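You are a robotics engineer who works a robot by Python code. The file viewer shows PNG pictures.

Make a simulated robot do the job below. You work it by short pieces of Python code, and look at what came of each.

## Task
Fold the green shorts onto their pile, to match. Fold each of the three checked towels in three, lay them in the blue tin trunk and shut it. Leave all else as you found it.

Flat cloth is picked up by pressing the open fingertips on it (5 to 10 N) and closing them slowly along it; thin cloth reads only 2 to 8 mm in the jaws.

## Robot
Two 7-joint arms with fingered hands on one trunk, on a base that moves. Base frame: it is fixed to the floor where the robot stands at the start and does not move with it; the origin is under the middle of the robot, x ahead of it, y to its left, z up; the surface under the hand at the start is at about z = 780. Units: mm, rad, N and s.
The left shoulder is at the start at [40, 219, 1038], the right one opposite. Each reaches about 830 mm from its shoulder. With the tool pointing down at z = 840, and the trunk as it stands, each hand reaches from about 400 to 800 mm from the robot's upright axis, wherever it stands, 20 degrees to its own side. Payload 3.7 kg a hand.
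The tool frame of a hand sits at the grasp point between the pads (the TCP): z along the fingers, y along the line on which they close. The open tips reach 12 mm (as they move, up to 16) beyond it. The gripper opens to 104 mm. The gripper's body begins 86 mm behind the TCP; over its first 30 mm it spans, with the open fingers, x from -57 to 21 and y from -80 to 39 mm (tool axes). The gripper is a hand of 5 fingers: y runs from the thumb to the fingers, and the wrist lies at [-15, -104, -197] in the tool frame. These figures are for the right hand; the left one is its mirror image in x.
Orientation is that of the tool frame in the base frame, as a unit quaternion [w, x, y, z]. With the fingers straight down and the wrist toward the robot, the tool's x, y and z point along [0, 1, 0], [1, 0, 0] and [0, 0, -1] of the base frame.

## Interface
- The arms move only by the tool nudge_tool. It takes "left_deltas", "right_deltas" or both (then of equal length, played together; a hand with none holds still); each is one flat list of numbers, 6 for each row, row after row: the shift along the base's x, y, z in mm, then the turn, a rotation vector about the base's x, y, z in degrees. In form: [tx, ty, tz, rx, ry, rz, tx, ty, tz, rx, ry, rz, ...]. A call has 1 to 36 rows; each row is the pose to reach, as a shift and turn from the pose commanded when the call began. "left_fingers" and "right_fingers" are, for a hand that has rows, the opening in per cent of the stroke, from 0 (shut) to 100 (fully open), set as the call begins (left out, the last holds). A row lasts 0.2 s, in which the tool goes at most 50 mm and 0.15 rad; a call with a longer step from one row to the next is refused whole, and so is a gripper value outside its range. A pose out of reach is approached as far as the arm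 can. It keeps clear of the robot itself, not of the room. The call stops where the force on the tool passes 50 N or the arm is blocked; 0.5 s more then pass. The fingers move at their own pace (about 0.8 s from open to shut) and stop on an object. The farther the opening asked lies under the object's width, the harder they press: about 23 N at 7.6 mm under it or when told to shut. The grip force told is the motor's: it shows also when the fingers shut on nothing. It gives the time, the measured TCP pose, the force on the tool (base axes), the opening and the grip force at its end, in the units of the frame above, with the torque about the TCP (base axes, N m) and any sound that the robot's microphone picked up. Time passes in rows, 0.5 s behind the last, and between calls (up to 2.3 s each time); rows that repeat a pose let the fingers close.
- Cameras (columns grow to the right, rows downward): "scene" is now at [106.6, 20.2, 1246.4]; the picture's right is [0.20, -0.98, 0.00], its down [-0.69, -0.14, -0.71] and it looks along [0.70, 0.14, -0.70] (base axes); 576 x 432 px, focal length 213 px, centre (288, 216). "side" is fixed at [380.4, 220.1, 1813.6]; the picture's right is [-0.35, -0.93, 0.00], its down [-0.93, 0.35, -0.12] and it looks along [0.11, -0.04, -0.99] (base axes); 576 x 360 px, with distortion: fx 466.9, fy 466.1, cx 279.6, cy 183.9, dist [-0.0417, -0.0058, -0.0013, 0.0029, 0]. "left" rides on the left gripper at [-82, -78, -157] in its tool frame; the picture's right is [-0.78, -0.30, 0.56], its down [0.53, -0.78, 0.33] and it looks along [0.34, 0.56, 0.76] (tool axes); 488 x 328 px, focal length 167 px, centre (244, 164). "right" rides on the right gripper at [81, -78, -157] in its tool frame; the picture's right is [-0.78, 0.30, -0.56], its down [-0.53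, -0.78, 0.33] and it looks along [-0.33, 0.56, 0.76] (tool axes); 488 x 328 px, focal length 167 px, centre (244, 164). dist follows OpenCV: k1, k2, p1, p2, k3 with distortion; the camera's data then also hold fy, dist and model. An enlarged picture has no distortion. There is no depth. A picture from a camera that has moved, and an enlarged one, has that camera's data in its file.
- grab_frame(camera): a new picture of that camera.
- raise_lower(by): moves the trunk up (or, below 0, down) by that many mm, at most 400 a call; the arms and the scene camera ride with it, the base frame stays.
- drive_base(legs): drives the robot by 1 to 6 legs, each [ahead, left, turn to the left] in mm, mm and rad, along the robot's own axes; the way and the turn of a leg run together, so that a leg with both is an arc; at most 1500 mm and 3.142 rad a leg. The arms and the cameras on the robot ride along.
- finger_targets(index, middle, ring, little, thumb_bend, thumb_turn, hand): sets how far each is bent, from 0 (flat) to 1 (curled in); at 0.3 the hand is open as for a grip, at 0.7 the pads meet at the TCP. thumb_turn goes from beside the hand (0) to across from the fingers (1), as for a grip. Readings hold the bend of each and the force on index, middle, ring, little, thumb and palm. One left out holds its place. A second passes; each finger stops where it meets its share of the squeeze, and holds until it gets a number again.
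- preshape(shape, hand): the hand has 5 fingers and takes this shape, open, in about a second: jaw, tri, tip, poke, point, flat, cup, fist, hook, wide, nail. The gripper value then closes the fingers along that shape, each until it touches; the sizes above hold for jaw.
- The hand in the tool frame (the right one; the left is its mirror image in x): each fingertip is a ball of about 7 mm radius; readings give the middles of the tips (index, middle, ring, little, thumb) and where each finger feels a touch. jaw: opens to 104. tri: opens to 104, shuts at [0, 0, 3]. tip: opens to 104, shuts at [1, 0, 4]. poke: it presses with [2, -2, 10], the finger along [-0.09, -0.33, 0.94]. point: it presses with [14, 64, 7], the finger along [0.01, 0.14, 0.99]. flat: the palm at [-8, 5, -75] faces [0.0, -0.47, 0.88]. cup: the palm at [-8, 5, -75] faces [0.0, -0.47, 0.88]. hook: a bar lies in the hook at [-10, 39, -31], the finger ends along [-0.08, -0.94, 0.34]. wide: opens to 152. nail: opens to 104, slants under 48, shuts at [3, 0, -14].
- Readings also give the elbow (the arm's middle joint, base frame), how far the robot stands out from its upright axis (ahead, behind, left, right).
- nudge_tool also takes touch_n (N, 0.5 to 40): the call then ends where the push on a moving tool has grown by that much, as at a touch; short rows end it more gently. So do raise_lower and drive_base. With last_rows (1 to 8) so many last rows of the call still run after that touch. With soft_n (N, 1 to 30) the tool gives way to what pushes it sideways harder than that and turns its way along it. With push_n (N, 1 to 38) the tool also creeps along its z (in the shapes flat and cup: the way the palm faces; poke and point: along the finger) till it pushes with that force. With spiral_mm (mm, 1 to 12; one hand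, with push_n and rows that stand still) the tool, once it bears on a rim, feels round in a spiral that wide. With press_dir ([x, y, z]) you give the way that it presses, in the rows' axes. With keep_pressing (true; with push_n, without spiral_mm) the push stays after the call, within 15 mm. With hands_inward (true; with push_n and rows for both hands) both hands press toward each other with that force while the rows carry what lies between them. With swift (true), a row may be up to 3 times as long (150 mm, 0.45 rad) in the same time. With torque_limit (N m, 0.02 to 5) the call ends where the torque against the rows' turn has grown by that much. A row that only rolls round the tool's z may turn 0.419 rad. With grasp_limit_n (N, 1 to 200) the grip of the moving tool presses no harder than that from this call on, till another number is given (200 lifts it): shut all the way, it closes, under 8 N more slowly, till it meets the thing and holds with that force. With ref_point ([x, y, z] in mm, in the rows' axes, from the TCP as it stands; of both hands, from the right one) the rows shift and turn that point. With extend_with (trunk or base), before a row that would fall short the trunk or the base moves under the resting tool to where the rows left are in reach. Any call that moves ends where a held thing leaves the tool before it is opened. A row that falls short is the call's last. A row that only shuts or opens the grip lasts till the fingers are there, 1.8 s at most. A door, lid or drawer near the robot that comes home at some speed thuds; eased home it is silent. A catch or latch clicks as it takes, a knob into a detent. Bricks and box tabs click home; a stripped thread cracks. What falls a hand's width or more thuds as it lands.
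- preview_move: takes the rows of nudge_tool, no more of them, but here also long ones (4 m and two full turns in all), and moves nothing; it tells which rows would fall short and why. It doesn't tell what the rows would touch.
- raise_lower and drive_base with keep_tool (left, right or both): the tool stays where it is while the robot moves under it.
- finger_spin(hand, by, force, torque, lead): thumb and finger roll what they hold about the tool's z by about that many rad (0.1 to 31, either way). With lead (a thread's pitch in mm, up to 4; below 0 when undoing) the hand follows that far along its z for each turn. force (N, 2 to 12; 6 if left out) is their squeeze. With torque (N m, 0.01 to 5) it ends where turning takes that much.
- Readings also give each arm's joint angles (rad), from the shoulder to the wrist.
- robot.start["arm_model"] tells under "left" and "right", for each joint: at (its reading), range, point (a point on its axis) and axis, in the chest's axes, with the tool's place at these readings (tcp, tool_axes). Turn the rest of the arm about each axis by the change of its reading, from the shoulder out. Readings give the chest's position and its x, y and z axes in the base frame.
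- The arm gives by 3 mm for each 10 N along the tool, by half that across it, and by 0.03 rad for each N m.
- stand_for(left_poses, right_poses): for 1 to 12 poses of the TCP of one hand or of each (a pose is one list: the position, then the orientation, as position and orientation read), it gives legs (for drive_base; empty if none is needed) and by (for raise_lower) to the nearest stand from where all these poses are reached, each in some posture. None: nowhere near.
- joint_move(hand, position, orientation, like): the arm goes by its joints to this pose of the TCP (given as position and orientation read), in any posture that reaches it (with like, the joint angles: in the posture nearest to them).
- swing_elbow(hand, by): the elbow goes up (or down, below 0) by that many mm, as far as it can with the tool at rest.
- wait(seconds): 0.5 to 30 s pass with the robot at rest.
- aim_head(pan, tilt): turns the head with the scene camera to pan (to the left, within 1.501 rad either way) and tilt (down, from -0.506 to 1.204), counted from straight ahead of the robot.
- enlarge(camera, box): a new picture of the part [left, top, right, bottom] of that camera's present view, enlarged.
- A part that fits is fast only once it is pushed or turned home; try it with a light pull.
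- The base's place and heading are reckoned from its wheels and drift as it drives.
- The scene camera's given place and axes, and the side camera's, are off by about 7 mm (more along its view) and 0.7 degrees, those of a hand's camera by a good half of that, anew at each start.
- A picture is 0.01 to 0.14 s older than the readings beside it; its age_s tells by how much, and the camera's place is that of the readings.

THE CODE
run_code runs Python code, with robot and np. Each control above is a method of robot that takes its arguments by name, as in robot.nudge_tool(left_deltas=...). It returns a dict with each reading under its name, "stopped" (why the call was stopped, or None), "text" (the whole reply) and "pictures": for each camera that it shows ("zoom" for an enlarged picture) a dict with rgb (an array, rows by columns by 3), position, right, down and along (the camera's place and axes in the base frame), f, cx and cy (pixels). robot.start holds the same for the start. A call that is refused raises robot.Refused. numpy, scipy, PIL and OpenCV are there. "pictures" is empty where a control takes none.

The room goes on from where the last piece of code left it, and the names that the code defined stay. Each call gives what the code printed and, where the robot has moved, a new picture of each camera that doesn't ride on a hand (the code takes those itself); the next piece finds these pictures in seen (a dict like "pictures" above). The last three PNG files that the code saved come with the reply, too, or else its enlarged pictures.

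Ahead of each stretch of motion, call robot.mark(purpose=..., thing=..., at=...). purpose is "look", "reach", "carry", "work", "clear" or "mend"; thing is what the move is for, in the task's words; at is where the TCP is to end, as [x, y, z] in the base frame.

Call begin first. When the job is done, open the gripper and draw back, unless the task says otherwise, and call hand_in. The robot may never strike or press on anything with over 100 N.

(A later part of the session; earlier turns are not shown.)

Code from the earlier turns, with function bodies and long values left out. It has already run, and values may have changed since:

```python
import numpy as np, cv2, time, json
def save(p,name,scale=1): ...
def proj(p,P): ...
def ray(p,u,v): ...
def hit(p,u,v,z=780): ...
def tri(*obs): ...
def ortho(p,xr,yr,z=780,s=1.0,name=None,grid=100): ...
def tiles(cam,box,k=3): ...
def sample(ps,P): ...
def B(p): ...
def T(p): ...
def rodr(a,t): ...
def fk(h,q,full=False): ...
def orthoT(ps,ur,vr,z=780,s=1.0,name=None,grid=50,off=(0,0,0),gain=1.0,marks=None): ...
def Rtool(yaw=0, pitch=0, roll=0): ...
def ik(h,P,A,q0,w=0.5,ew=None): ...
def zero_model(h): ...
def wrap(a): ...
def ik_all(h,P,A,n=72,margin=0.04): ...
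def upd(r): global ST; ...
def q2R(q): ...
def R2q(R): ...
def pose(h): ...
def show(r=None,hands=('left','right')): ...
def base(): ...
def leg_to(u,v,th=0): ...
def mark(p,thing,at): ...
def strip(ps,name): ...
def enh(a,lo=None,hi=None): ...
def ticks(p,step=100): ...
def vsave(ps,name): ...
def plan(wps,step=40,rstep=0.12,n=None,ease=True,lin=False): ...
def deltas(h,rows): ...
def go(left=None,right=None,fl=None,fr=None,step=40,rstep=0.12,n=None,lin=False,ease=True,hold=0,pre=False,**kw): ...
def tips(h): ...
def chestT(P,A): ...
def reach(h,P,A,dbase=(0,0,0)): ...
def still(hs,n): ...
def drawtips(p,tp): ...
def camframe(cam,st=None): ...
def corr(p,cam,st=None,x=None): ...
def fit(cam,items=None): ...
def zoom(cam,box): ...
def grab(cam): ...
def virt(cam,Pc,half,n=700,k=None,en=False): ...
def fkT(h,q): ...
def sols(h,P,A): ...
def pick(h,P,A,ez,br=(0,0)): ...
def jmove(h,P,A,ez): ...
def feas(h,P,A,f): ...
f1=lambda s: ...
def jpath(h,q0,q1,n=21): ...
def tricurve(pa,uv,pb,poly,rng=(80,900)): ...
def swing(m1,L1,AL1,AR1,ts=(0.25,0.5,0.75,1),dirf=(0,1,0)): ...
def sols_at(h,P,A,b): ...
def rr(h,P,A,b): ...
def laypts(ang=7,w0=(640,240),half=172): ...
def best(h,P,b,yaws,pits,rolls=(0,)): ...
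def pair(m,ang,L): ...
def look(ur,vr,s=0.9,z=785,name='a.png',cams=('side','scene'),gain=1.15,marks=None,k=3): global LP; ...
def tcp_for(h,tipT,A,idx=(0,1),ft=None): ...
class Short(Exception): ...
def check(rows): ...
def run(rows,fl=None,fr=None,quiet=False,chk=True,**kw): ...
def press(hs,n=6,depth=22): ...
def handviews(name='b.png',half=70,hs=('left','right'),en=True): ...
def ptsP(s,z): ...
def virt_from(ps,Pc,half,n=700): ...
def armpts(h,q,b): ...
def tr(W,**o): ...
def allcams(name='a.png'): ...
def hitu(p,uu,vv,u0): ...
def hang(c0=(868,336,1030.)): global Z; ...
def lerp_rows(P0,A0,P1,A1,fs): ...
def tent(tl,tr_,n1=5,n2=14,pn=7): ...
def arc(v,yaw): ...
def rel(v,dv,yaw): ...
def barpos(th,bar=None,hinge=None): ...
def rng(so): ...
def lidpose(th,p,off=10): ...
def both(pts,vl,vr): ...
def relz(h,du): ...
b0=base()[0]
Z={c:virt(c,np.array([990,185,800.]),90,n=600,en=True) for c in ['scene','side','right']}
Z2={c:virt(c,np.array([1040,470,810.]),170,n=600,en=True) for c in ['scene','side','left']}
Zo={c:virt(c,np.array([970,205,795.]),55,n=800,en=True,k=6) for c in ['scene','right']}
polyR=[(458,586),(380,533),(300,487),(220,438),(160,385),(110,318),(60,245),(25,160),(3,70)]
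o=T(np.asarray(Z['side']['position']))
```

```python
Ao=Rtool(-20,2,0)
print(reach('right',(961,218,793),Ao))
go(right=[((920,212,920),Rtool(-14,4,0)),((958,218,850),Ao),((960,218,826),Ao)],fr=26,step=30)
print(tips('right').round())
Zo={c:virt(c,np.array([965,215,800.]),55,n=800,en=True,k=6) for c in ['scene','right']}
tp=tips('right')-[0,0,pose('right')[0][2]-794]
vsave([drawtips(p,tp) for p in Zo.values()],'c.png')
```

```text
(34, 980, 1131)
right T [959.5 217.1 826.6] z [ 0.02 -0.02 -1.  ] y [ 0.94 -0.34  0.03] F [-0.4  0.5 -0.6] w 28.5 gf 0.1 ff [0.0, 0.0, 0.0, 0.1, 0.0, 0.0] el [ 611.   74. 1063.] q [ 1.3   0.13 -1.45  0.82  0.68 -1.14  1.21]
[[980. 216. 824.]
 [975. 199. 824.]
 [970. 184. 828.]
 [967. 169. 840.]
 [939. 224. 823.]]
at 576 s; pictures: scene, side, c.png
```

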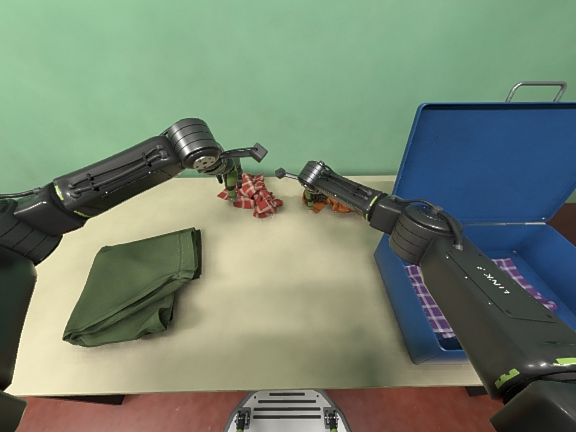

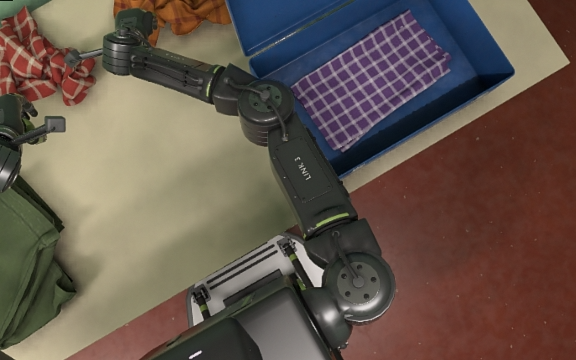

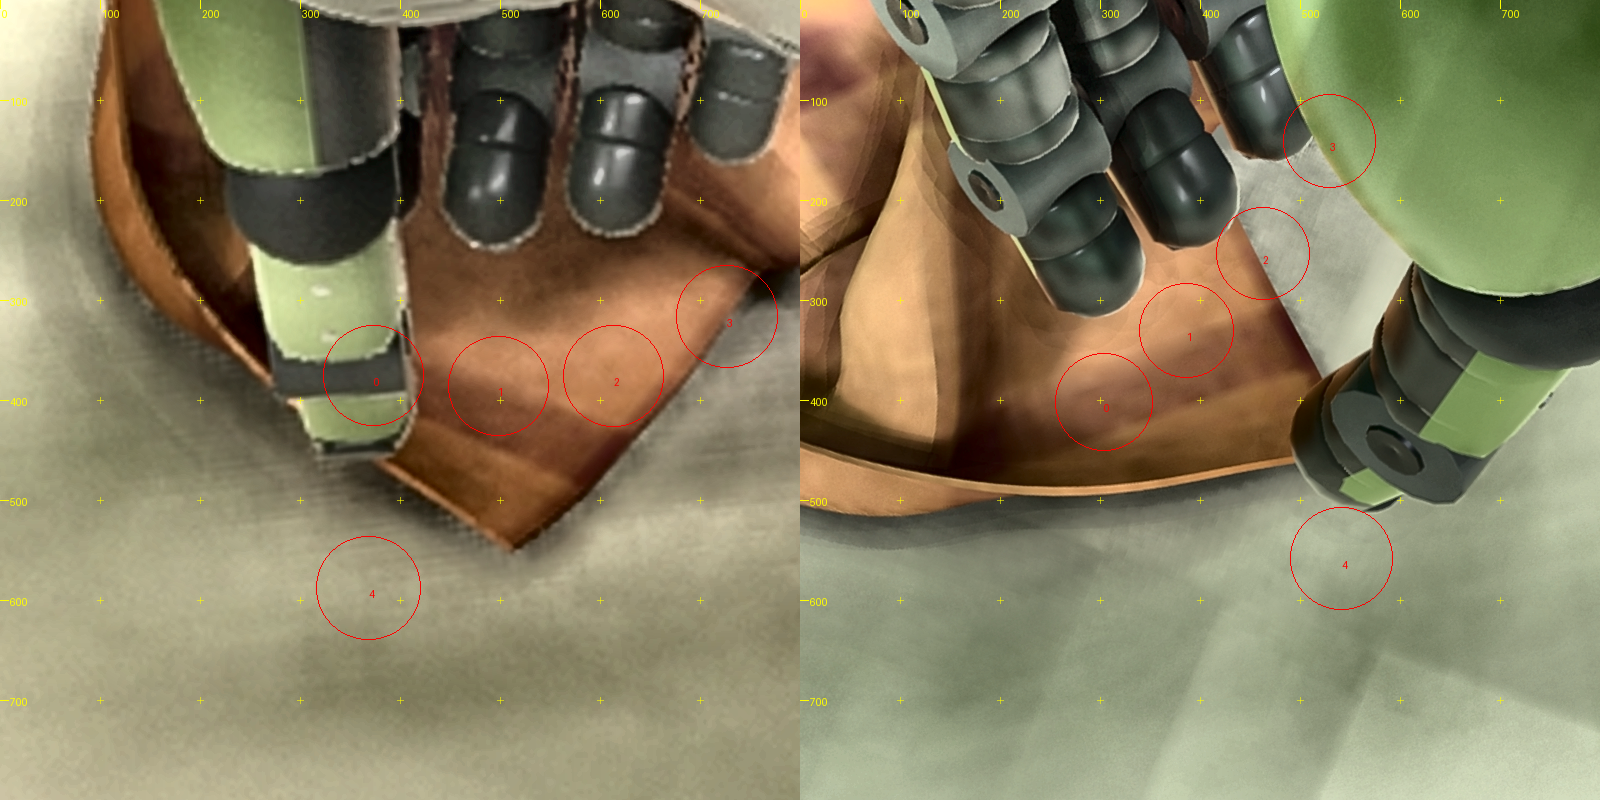

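```python
go(right=[((961,217,806),Ao)],n=2,quiet=True)
tent(None,(np.array([961,217,801.]),Ao),n1=4,n2=8,pn=6)
vsave([virt('right',pose('right')[0],50,n=800,en=True),virt('scene',pose('right')[0],50,n=800,en=True)],'c.png')
```

```text
{'right': array([961.8, 217.8, 791.3])}
right T [962.1 218.2 793.9] z [ 0.03 -0.01 -1.  ] y [ 0.94 -0.34  0.03] F [ 1.5 -0.7  5.4] w 0.1 gf 22.8 ff [0.1, 0.0, 0.0, 0.1, 0.1, 0.1] el [ 605.   87. 1050.] q [ 1.25  0.09 -1.45  0.71  0.65 -1.06  1.21]
at 583 s; pictures: scene, side, c.png
```

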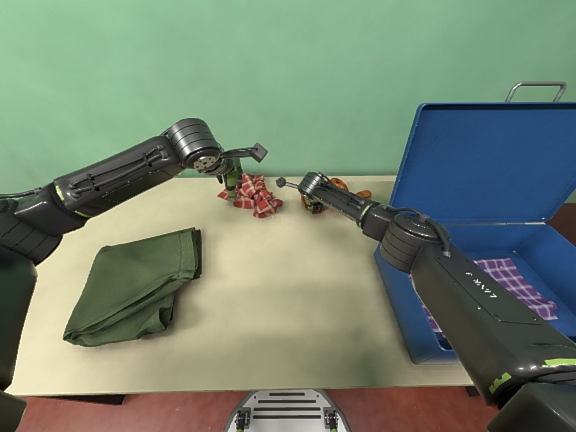

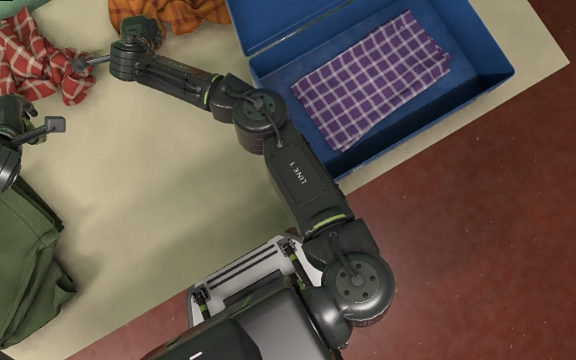

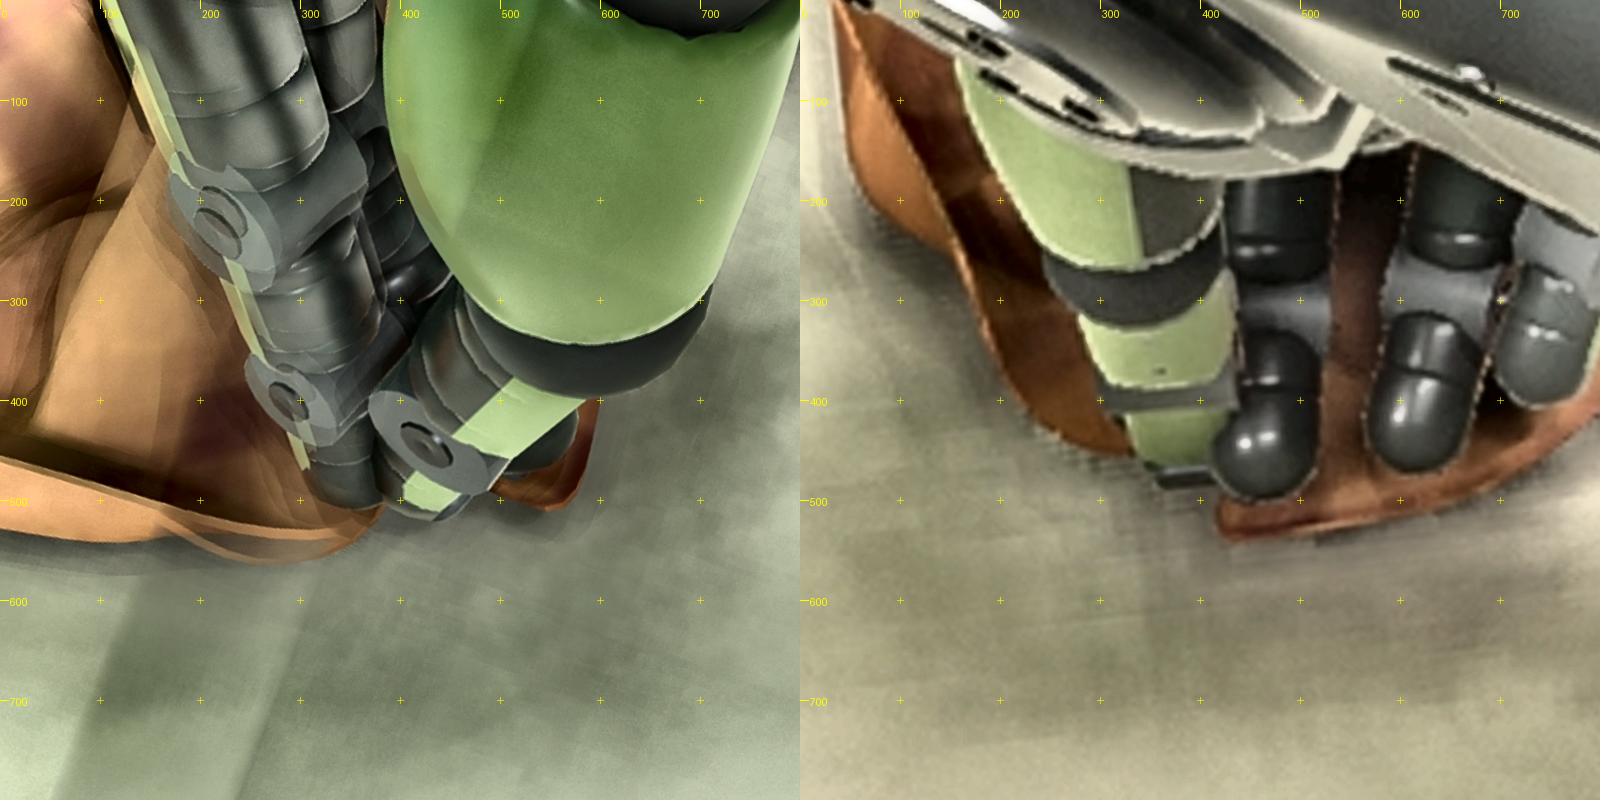

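```python
mark('work','orange towel',(955,218,830))
try: go(right=[((955,218,832),Ao)],step=15)
except Short as e: print(e)
vsave([virt('right',pose('right')[0]-[0,0,15],60,n=800,en=True),virt('scene',pose('right')[0]-[0,0,15],60,n=800,en=True)],'c.png')
```

```text
right T [955.9 216.5 829.1] z [ 0.03 -0.01 -1.  ] y [ 0.94 -0.34  0.03] F [-0.2 -0.2  0.4] w 0.1 gf 23.2 ff [0.1, 0.1, 0.0, 0.0, 0.0, 0.1] el [ 610.   66. 1063.] q [ 1.29  0.16 -1.42  0.88  0.65 -1.17  1.22]
at 584 s; pictures: scene, side, c.png
```

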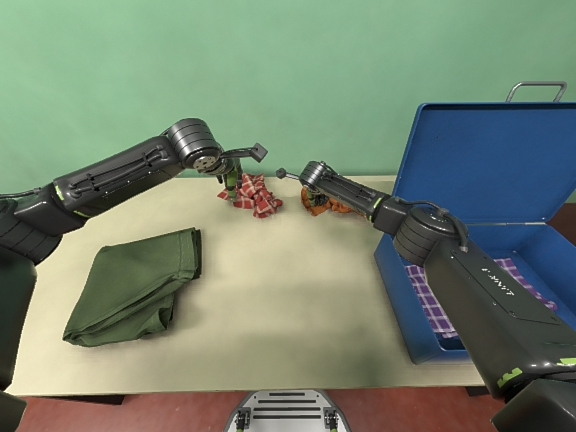

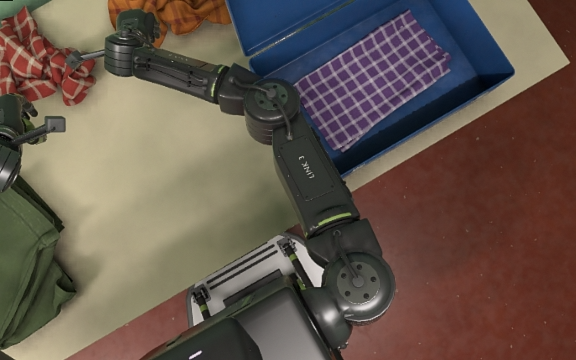

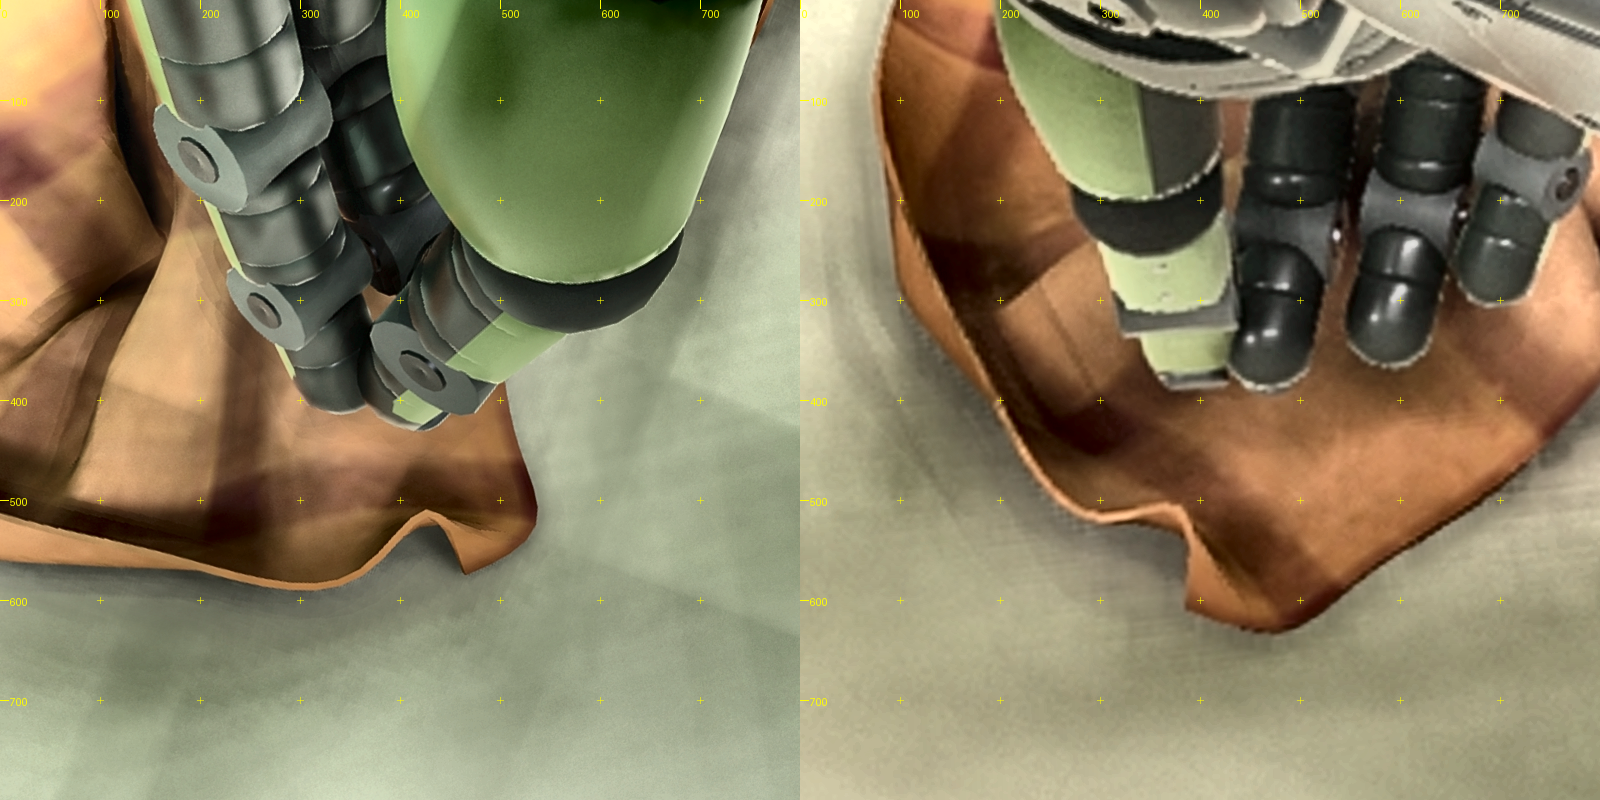

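```python
Zo={c:virt(c,np.array([955,215,800.]),80,n=800,en=True,k=6) for c in ['scene','right']}
vsave(list(Zo.values()),'b.png')
look((900,1080),(120,290),s=3.5,z=788,name='c.png',cams=('right','scene','left'),k=5,gain=1.3)
```

```text
at 584 s; pictures: b.png, c.png
```

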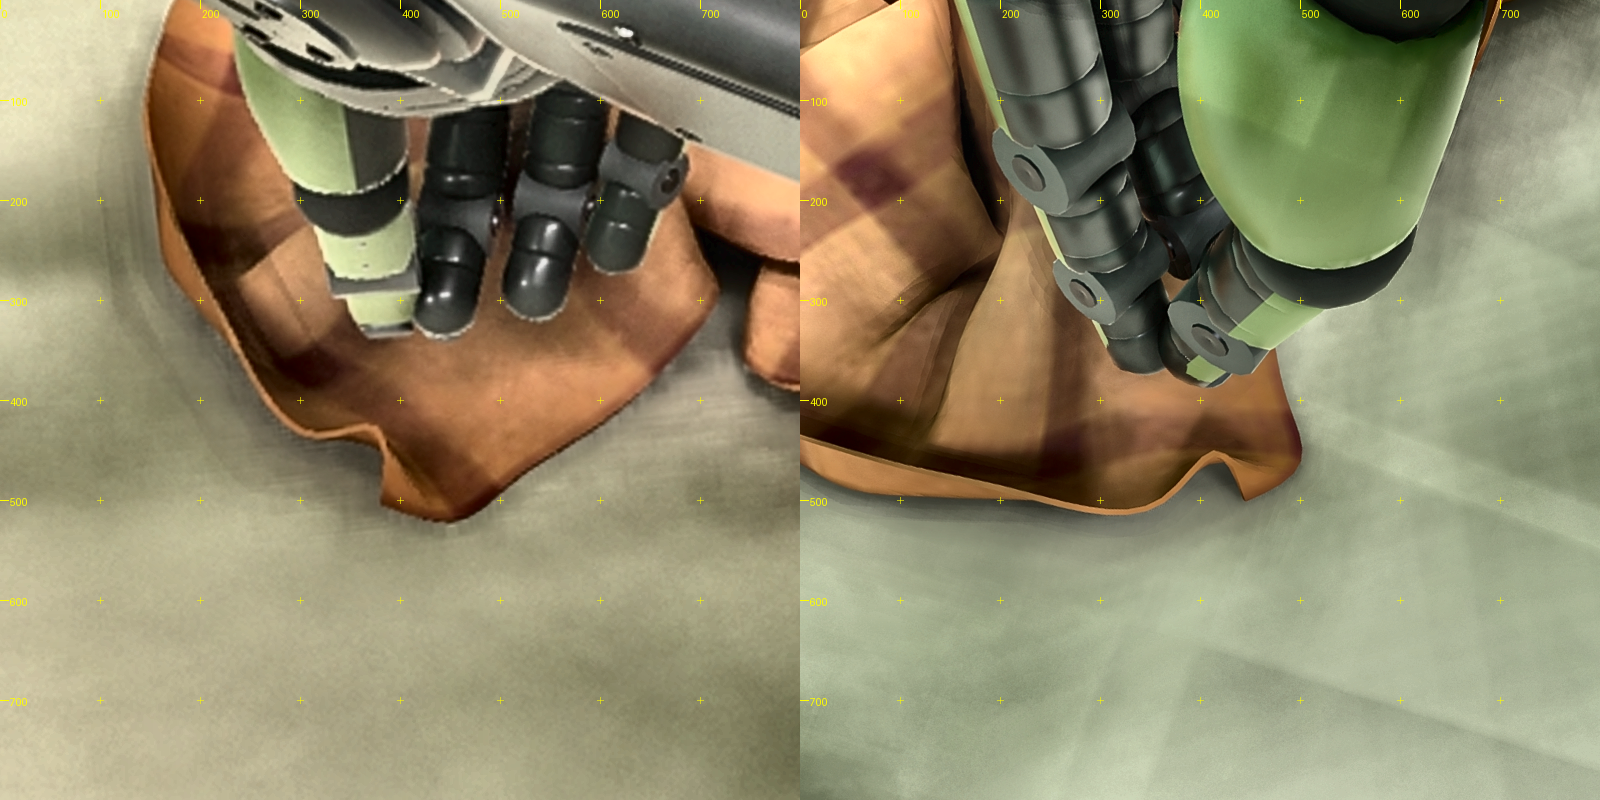

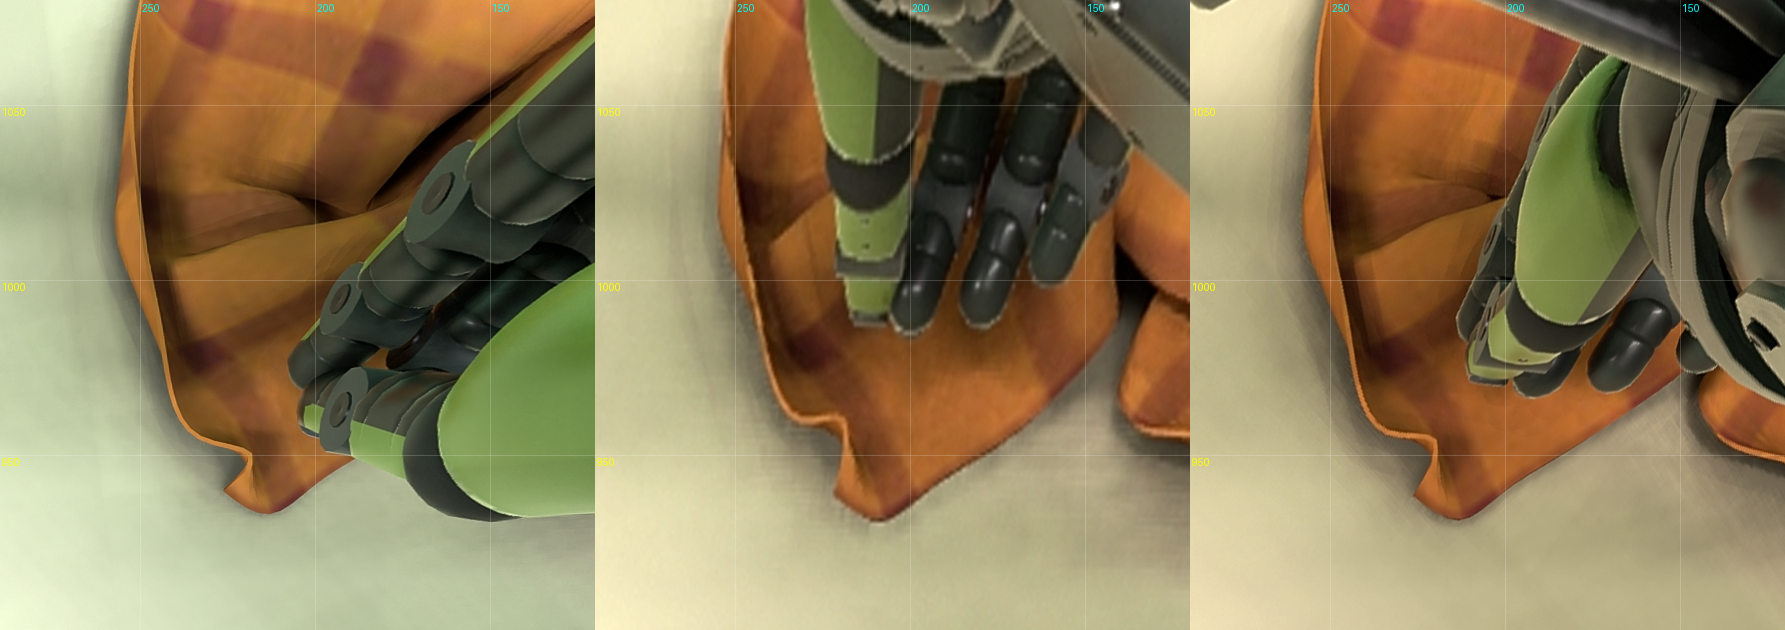

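```python
mark('mend','corner of the orange towel',(969,205,793))
Ao=Rtool(-4,1,0)
go(right=[((962,209,838),Rtool(-10,2,0)),((968,205,825),Ao),((969,205,806),Ao)],fr=39,step=14,quiet=True)
print(tips('right').round())
V=virt('right',np.array([965,205,790.]),55,n=600,en=True)
tent(None,(np.array([969,205,801.]),Ao),n1=4,n2=11,pn=8)
vsave([V,virt('right',pose('right')[0],50,n=600,en=True),virt('left',pose('right')[0],50,n=600,en=True)],'c.png')
```

```text
[[993. 210. 801.]
 [992. 193. 801.]
 [993. 176. 804.]
 [992. 160. 817.]
 [939. 208. 802.]]
{'right': array([970.9, 205.2, 793.6])}
right T [971.  205.6 794.1] z [ 0.02  0.01 -1.  ] y [ 1.   -0.07  0.02] F [-0.9 -0.4  9.1] w 0.3 gf 23.5 ff [0.1, 0.0, 0.0, 0.0, 0.0, 0.0] el [ 602.   64. 1049.] q [ 1.23  0.16 -1.38  0.71  0.78 -0.88  0.81]
at 590 s; pictures: scene, side, c.png
```

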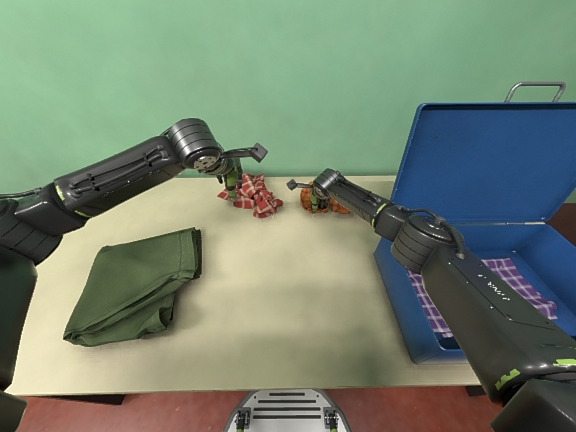

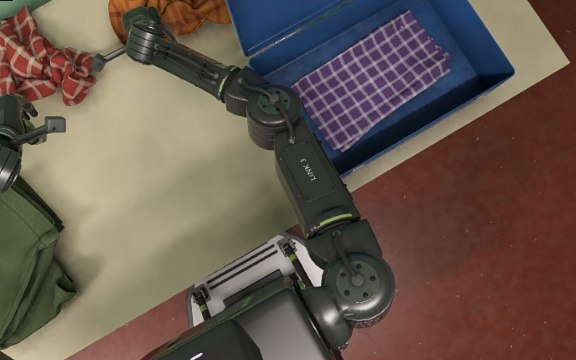

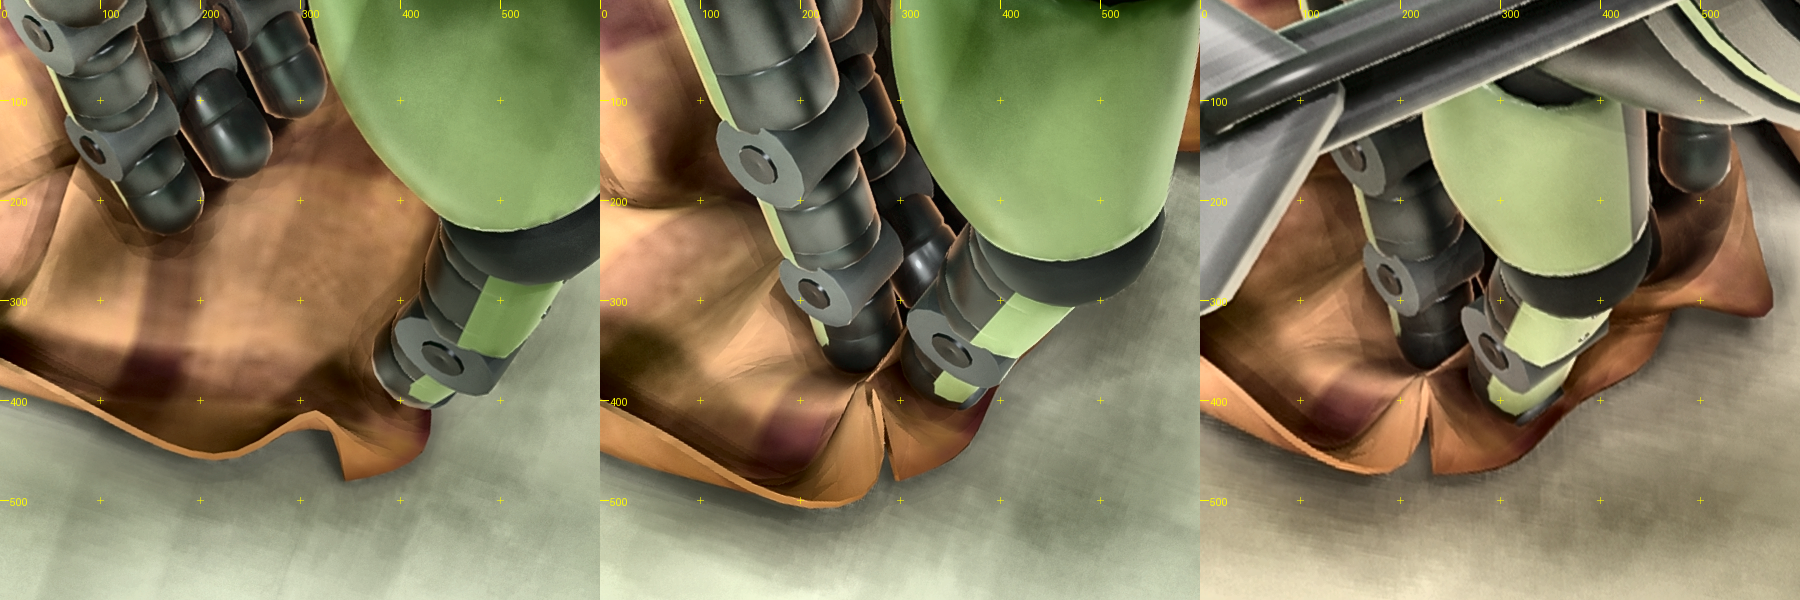

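```python
mark('work','orange towel',(790,265,1415))
wr=[((962,208,840),Ao),((915,228,1010),Rtool(-6,15,0)),((850,250,1230),Rtool(-10,38,0)),((790,265,1415),Rtool(-12,55,0))]
wl=[((822,455,1000),Rtool(2,3,-6)),((805,490,1030),Rtool(12,2,-30)),((785,495,1070),Rtool(25,0,-55)),((770,470,1100),Rtool(35,0,-72))]
go(left=wl,right=wr,step=32,pre=True)
go(left=wl,right=wr,step=32)
upd(robot.aim_head(pan=0.0,tilt=0.45))
upd(robot.wait(seconds=1.0))
Z={c:virt(c,np.array([790,280,1110.]),330,n=600,k=2) for c in ['scene','side','left']}
vsave(list(Z.values()),'c.png')
```

```text
22 rows: every row is in reach
left fingertips at the last pose, as now bent (base frame): [[700.0, 605.0, 1104.0], [697.0, 608.0, 1088.0], [691.0, 615.0, 1073.0], [681.0, 628.0, 1062.0], [665.0, 574.0, 1098.0]]
right fingertips at the last pose, as now bent (base frame): [[739.0, 400.0, 1409.0], [738.0, 383.0, 1410.0], [733.0, 366.0, 1410.0], [723.0, 351.0, 1418.0], [731.0, 394.0, 1398.0]]
left T [ 769.5  470.  1097.5] z [ 0.54 -0.78 -0.31] y [ 0.82  0.57 -0.  ] F [-0.5  0.3  0.5] w 32.3 gf 0.0 ff [0.0, 0.0, 0.0, 0.0, 0.1, 0.0] el [ 439.  811. 1055.] q [ 0.87  1.09 -0.76  2.37  0.45 -1.02  2.36]
right T [ 790.8  265.7 1410. ] z [ 0.8  -0.18 -0.57] y [ 0.56 -0.11  0.82] F [-0.2 -0.1 -0.6] w 0.3 gf 22.6 ff [0.0, 0.1, 0.0, 0.1, 0.0, 0.0] el [ 571.   31. 1310.] q [ 2.1   0.26 -1.17  1.67  0.46 -1.81  1.12]
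at 598 s; pictures: scene, side, c.png
```

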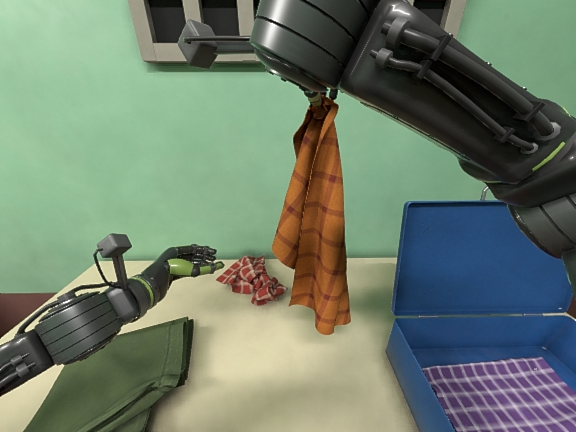

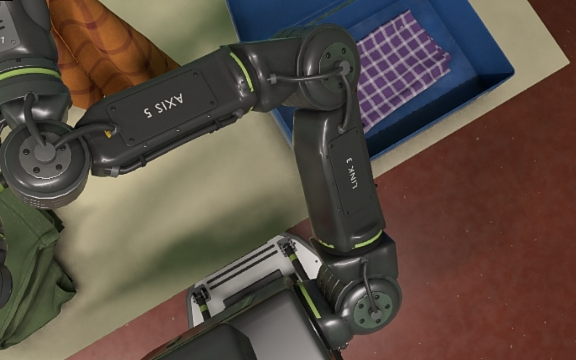

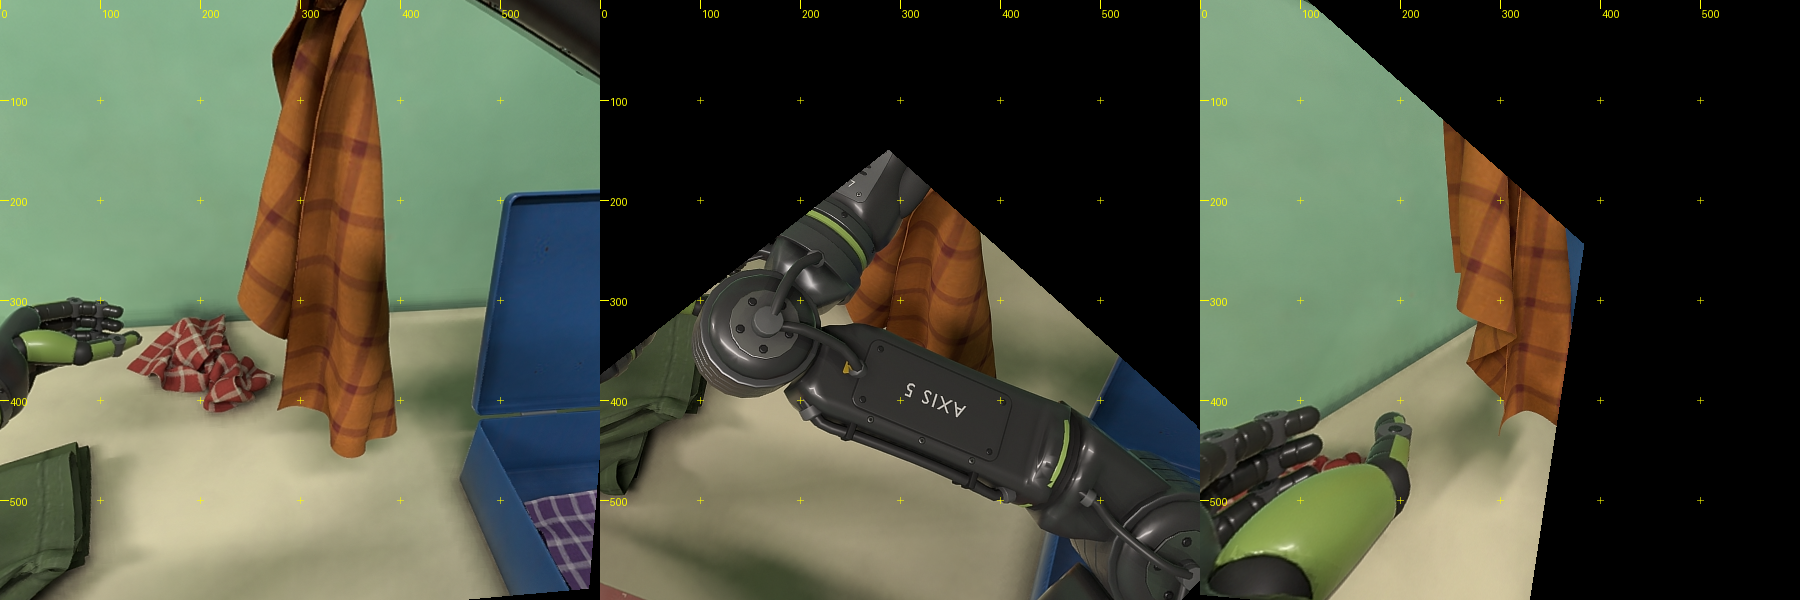

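```python
Z={c:virt(c,np.array([800,300,1100.]),130,n=800,en=True) for c in ['scene','left']}
vsave(list(Z.values()),'c.png')
Zt={c:virt(c,np.array([795,275,1330.]),110,n=800,en=True) for c in ['scene','right']}
vsave(list(Zt.values()),'b.png')
```

```text
at 598 s; pictures: c.png, b.png
```

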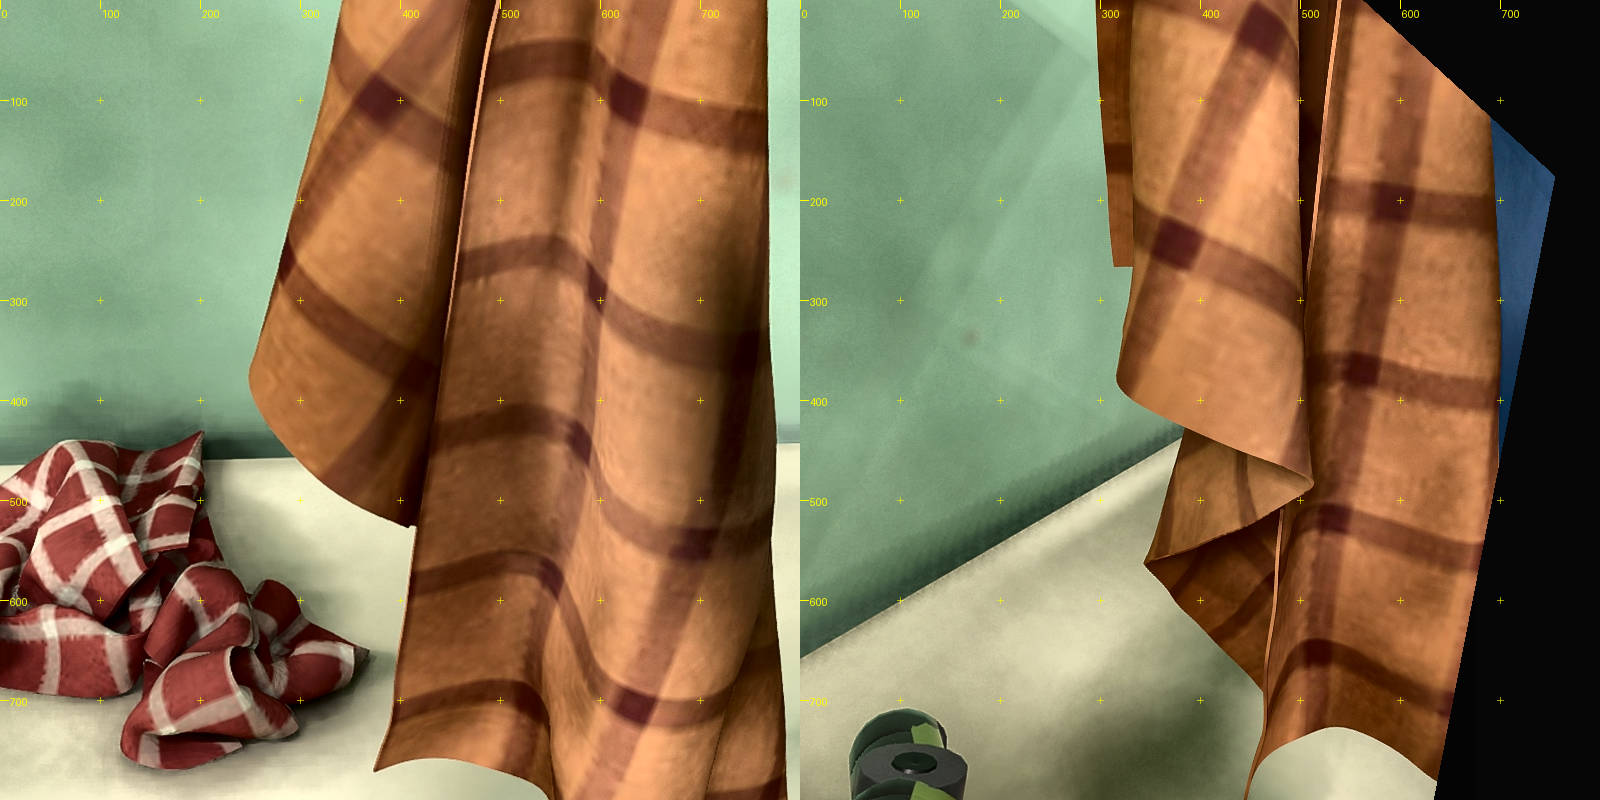

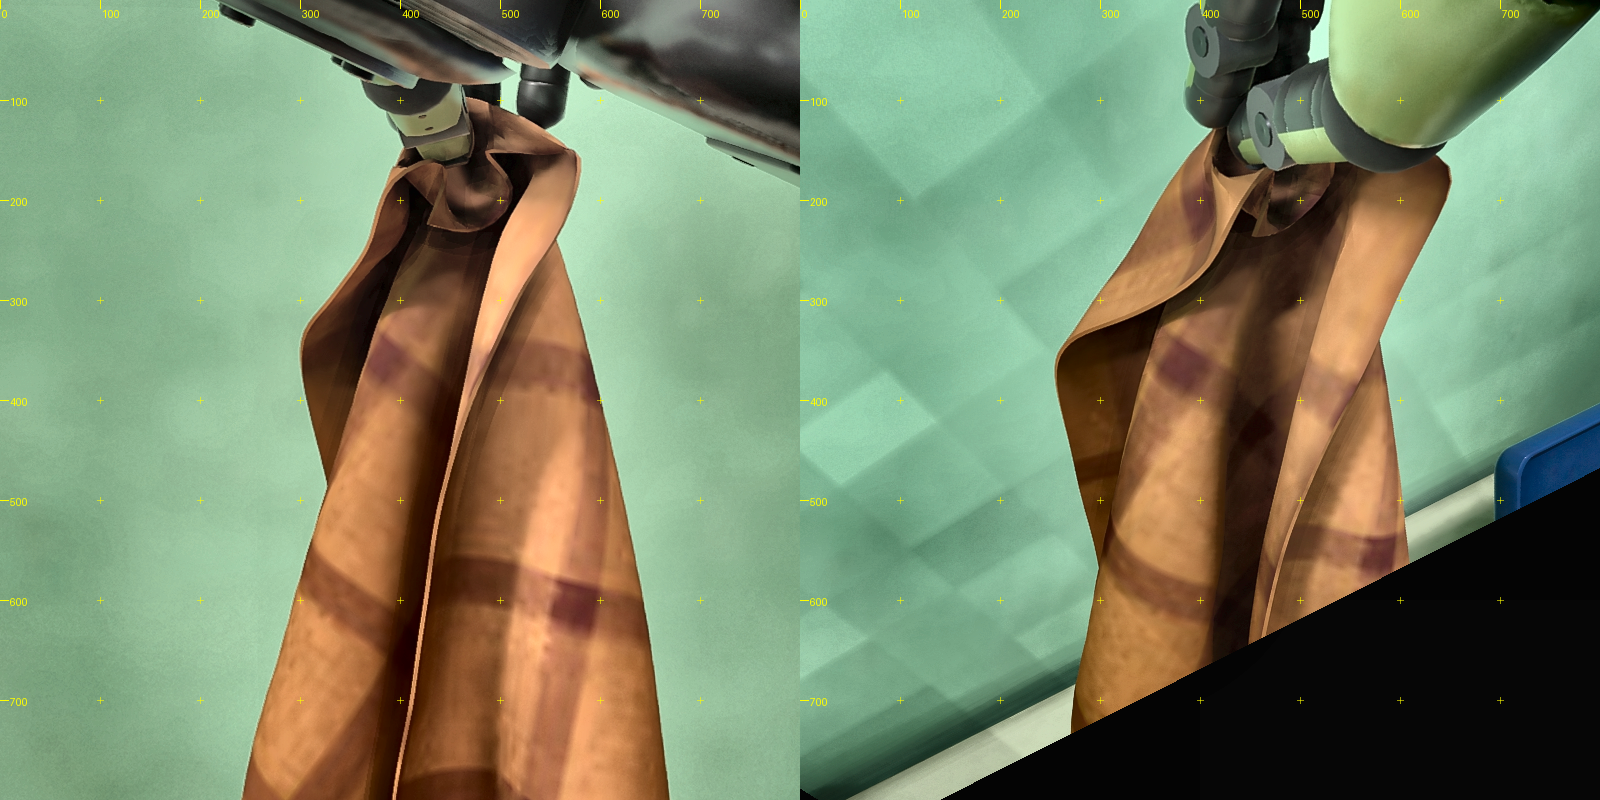

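```python
PA=pose('right')[0]
for uv in [(301,360),(312,420),(327,485)]:
    print(tricurve(Zt['scene'],uv,Zt['right'],[(258,355),(256,380),(275,470),(298,568)],rng=(300,800)))
o,d=ray(Z['left'],314,266);o=T(o);d=T(d);print(o.round(),d.round(3))
for t in range(300,440,15):
    X=o+t*d;print(t,X.round(),np.linalg.norm(X-PA).round(), proj(Z['scene'],B(X)).round())
print('D');tr(Z,scene=(375,770),left=(440,830))
print('roll');tr(Z,scene=(250,385),left=(400,433));tr(Z,scene=(378,103),left=(460,30));tr(Z,scene=(285,262),left=(378,243));tr(Z,scene=(415,527),left=(513,483))
Zl0=Z['left']
V=virt('scene',np.array([790,250,950.]),200,n=800,k=3,en=True);vsave([V],'c.png')
```

```text
(array([ 828.4,  300.9, 1338. ]), np.float64(1.5))
(array([ 839. ,  297.4, 1318.5]), np.float64(0.7))
(array([ 846.4,  292.5, 1297. ]), np.float64(0.1))
[ 632.  528. 1223.] [ 0.642 -0.719 -0.265]
300 [ 825.  312. 1143.] 273.0 [360. 247.]
315 [ 834.  301. 1139.] 276.0 [393. 242.]
330 [ 844.  290. 1135.] 281.0 [424. 238.]
345 [ 853.  279. 1131.] 286.0 [454. 234.]
360 [ 863.  269. 1127.] 292.0 [482. 231.]
375 [ 873.  258. 1123.] 298.0 [510. 227.]
390 [ 882.  247. 1119.] 305.0 [536. 224.]
405 [ 892.  236. 1115.] 313.0 [562. 220.]
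420 [ 902.  226. 1112.] 321.0 [587. 217.]
435 [ 911.  215. 1108.] 329.0 [610. 214.]
D
[775. 312. 945.] [5.4, 5.4] from hand 468.0
roll
[ 769.  346. 1121.] [6.1, 6.1] from hand 301.0
[ 776.  307. 1213.] [0.6, 0.6] from hand 201.0
[ 782.  334. 1162.] [0.4, 0.4] from hand 258.0
[ 758.  297. 1081.] [0.3, 0.3] from hand 332.0
at 598 s; pictures: c.png
```

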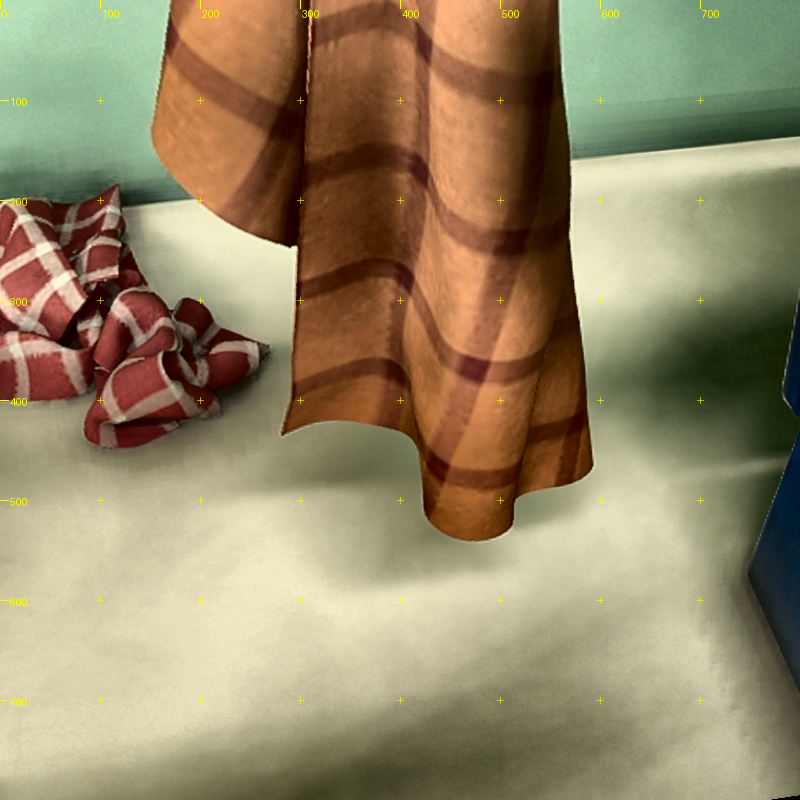

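```python
mark('reach','free corner of the orange towel',(800,315,1135))
go(right=[((792,262,1410),Rtool(62,55,0))],left=[((790,440,1135),Rtool(15,0,-72))],rstep=0.10)
upd(robot.wait(seconds=1.5))
Z={c:virt(c,np.array([800,320,1140.]),100,n=600,en=True) for c in ['scene','side','left']}
vsave(list(Z.values()),'c.png')
```

```text
left T [ 790.2  439.8 1138.4] z [ 0.25 -0.92 -0.31] y [0.96 0.26 0.  ] F [ 0.4 -0.8 -0.4] w 32.3 gf 0.0 ff [0.0, 0.0, 0.0, 0.0, 0.0, 0.0] el [ 458.  807. 1086.] q [ 1.1   1.08 -0.86  2.11  1.02 -0.68  1.86]
right T [ 790.6  260.6 1410.8] z [ 0.38  0.72 -0.58] y [0.28 0.51 0.82] F [-0.5 -0.4 -0.5] w 0.3 gf 23.1 ff [0.0, 0.1, 0.0, 0.0, 0.0, 0.1] el [ 578.  -58. 1197.] q [ 1.7   0.54 -0.66  1.4   1.76 -0.96 -0.13]
at 606 s; pictures: scene, side, c.png
```

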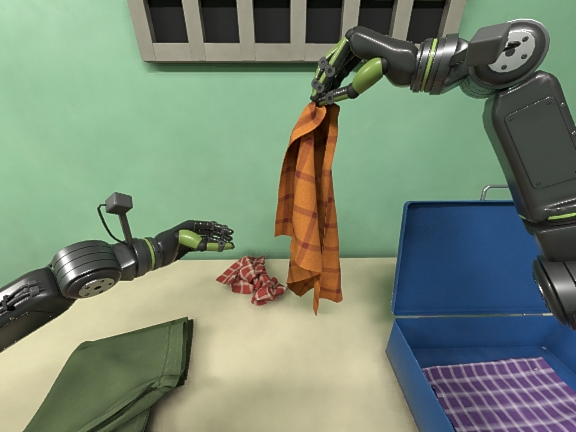

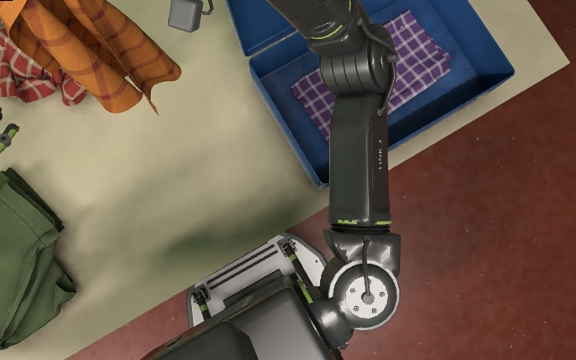

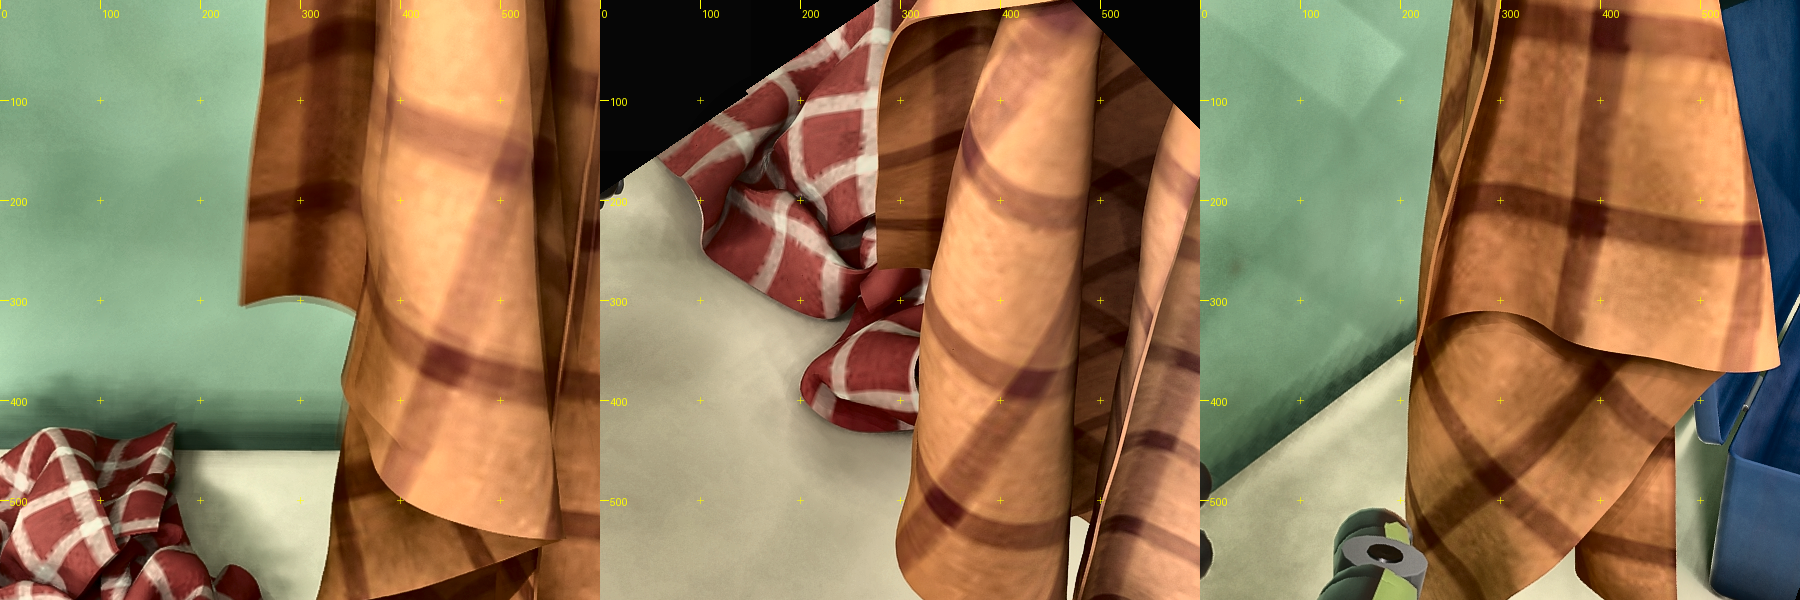

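```python
PA=pose('right')[0]
Bc=tr(Z,scene=(243,306),left=(216,354));tr(Z,scene=(243,306),side=(278,268))
low=[(216,354),(226,328),(245,316),(280,310),(320,318),(365,343),(420,353)]
for uv in [(265,301),(290,298),(320,303),(350,314)]: print('low',tricurve(Z['scene'],uv,Z['left'],low,rng=(350,700)))
for uv in [(246,250),(250,200),(262,100)]: print('edge',tricurve(Z['scene'],uv,Z['left'],[(216,354),(235,270),(262,170),(290,60),(298,0)],rng=(350,700)))
tr(Z,scene=(315,200),left=(268,198))
```

```text
[ 821.  340. 1124.] [0.5, 0.5] from hand 298.0
[ 818.  338. 1126.] [2.4, 2.4] from hand 295.0
low (array([ 797.4,  331.6, 1141.1]), np.float64(0.4))
low (array([ 827.3,  323.9, 1124.5]), np.float64(0.2))
low (array([ 818.3,  313.2, 1127.9]), np.float64(0.1))
low (array([ 843.6,  302. , 1108.1]), np.float64(0.2))
edge (array([ 814.3,  338.4, 1151. ]), np.float64(0.6))
edge (array([ 808.8,  336.5, 1172.7]), np.float64(0.8))
edge (array([ 799.1,  331.6, 1211.9]), np.float64(0.5))
[ 814.  315. 1171.] [0.9, 0.9] from hand 246.0
at 606 s; pictures: none, as the robot has not moved
```

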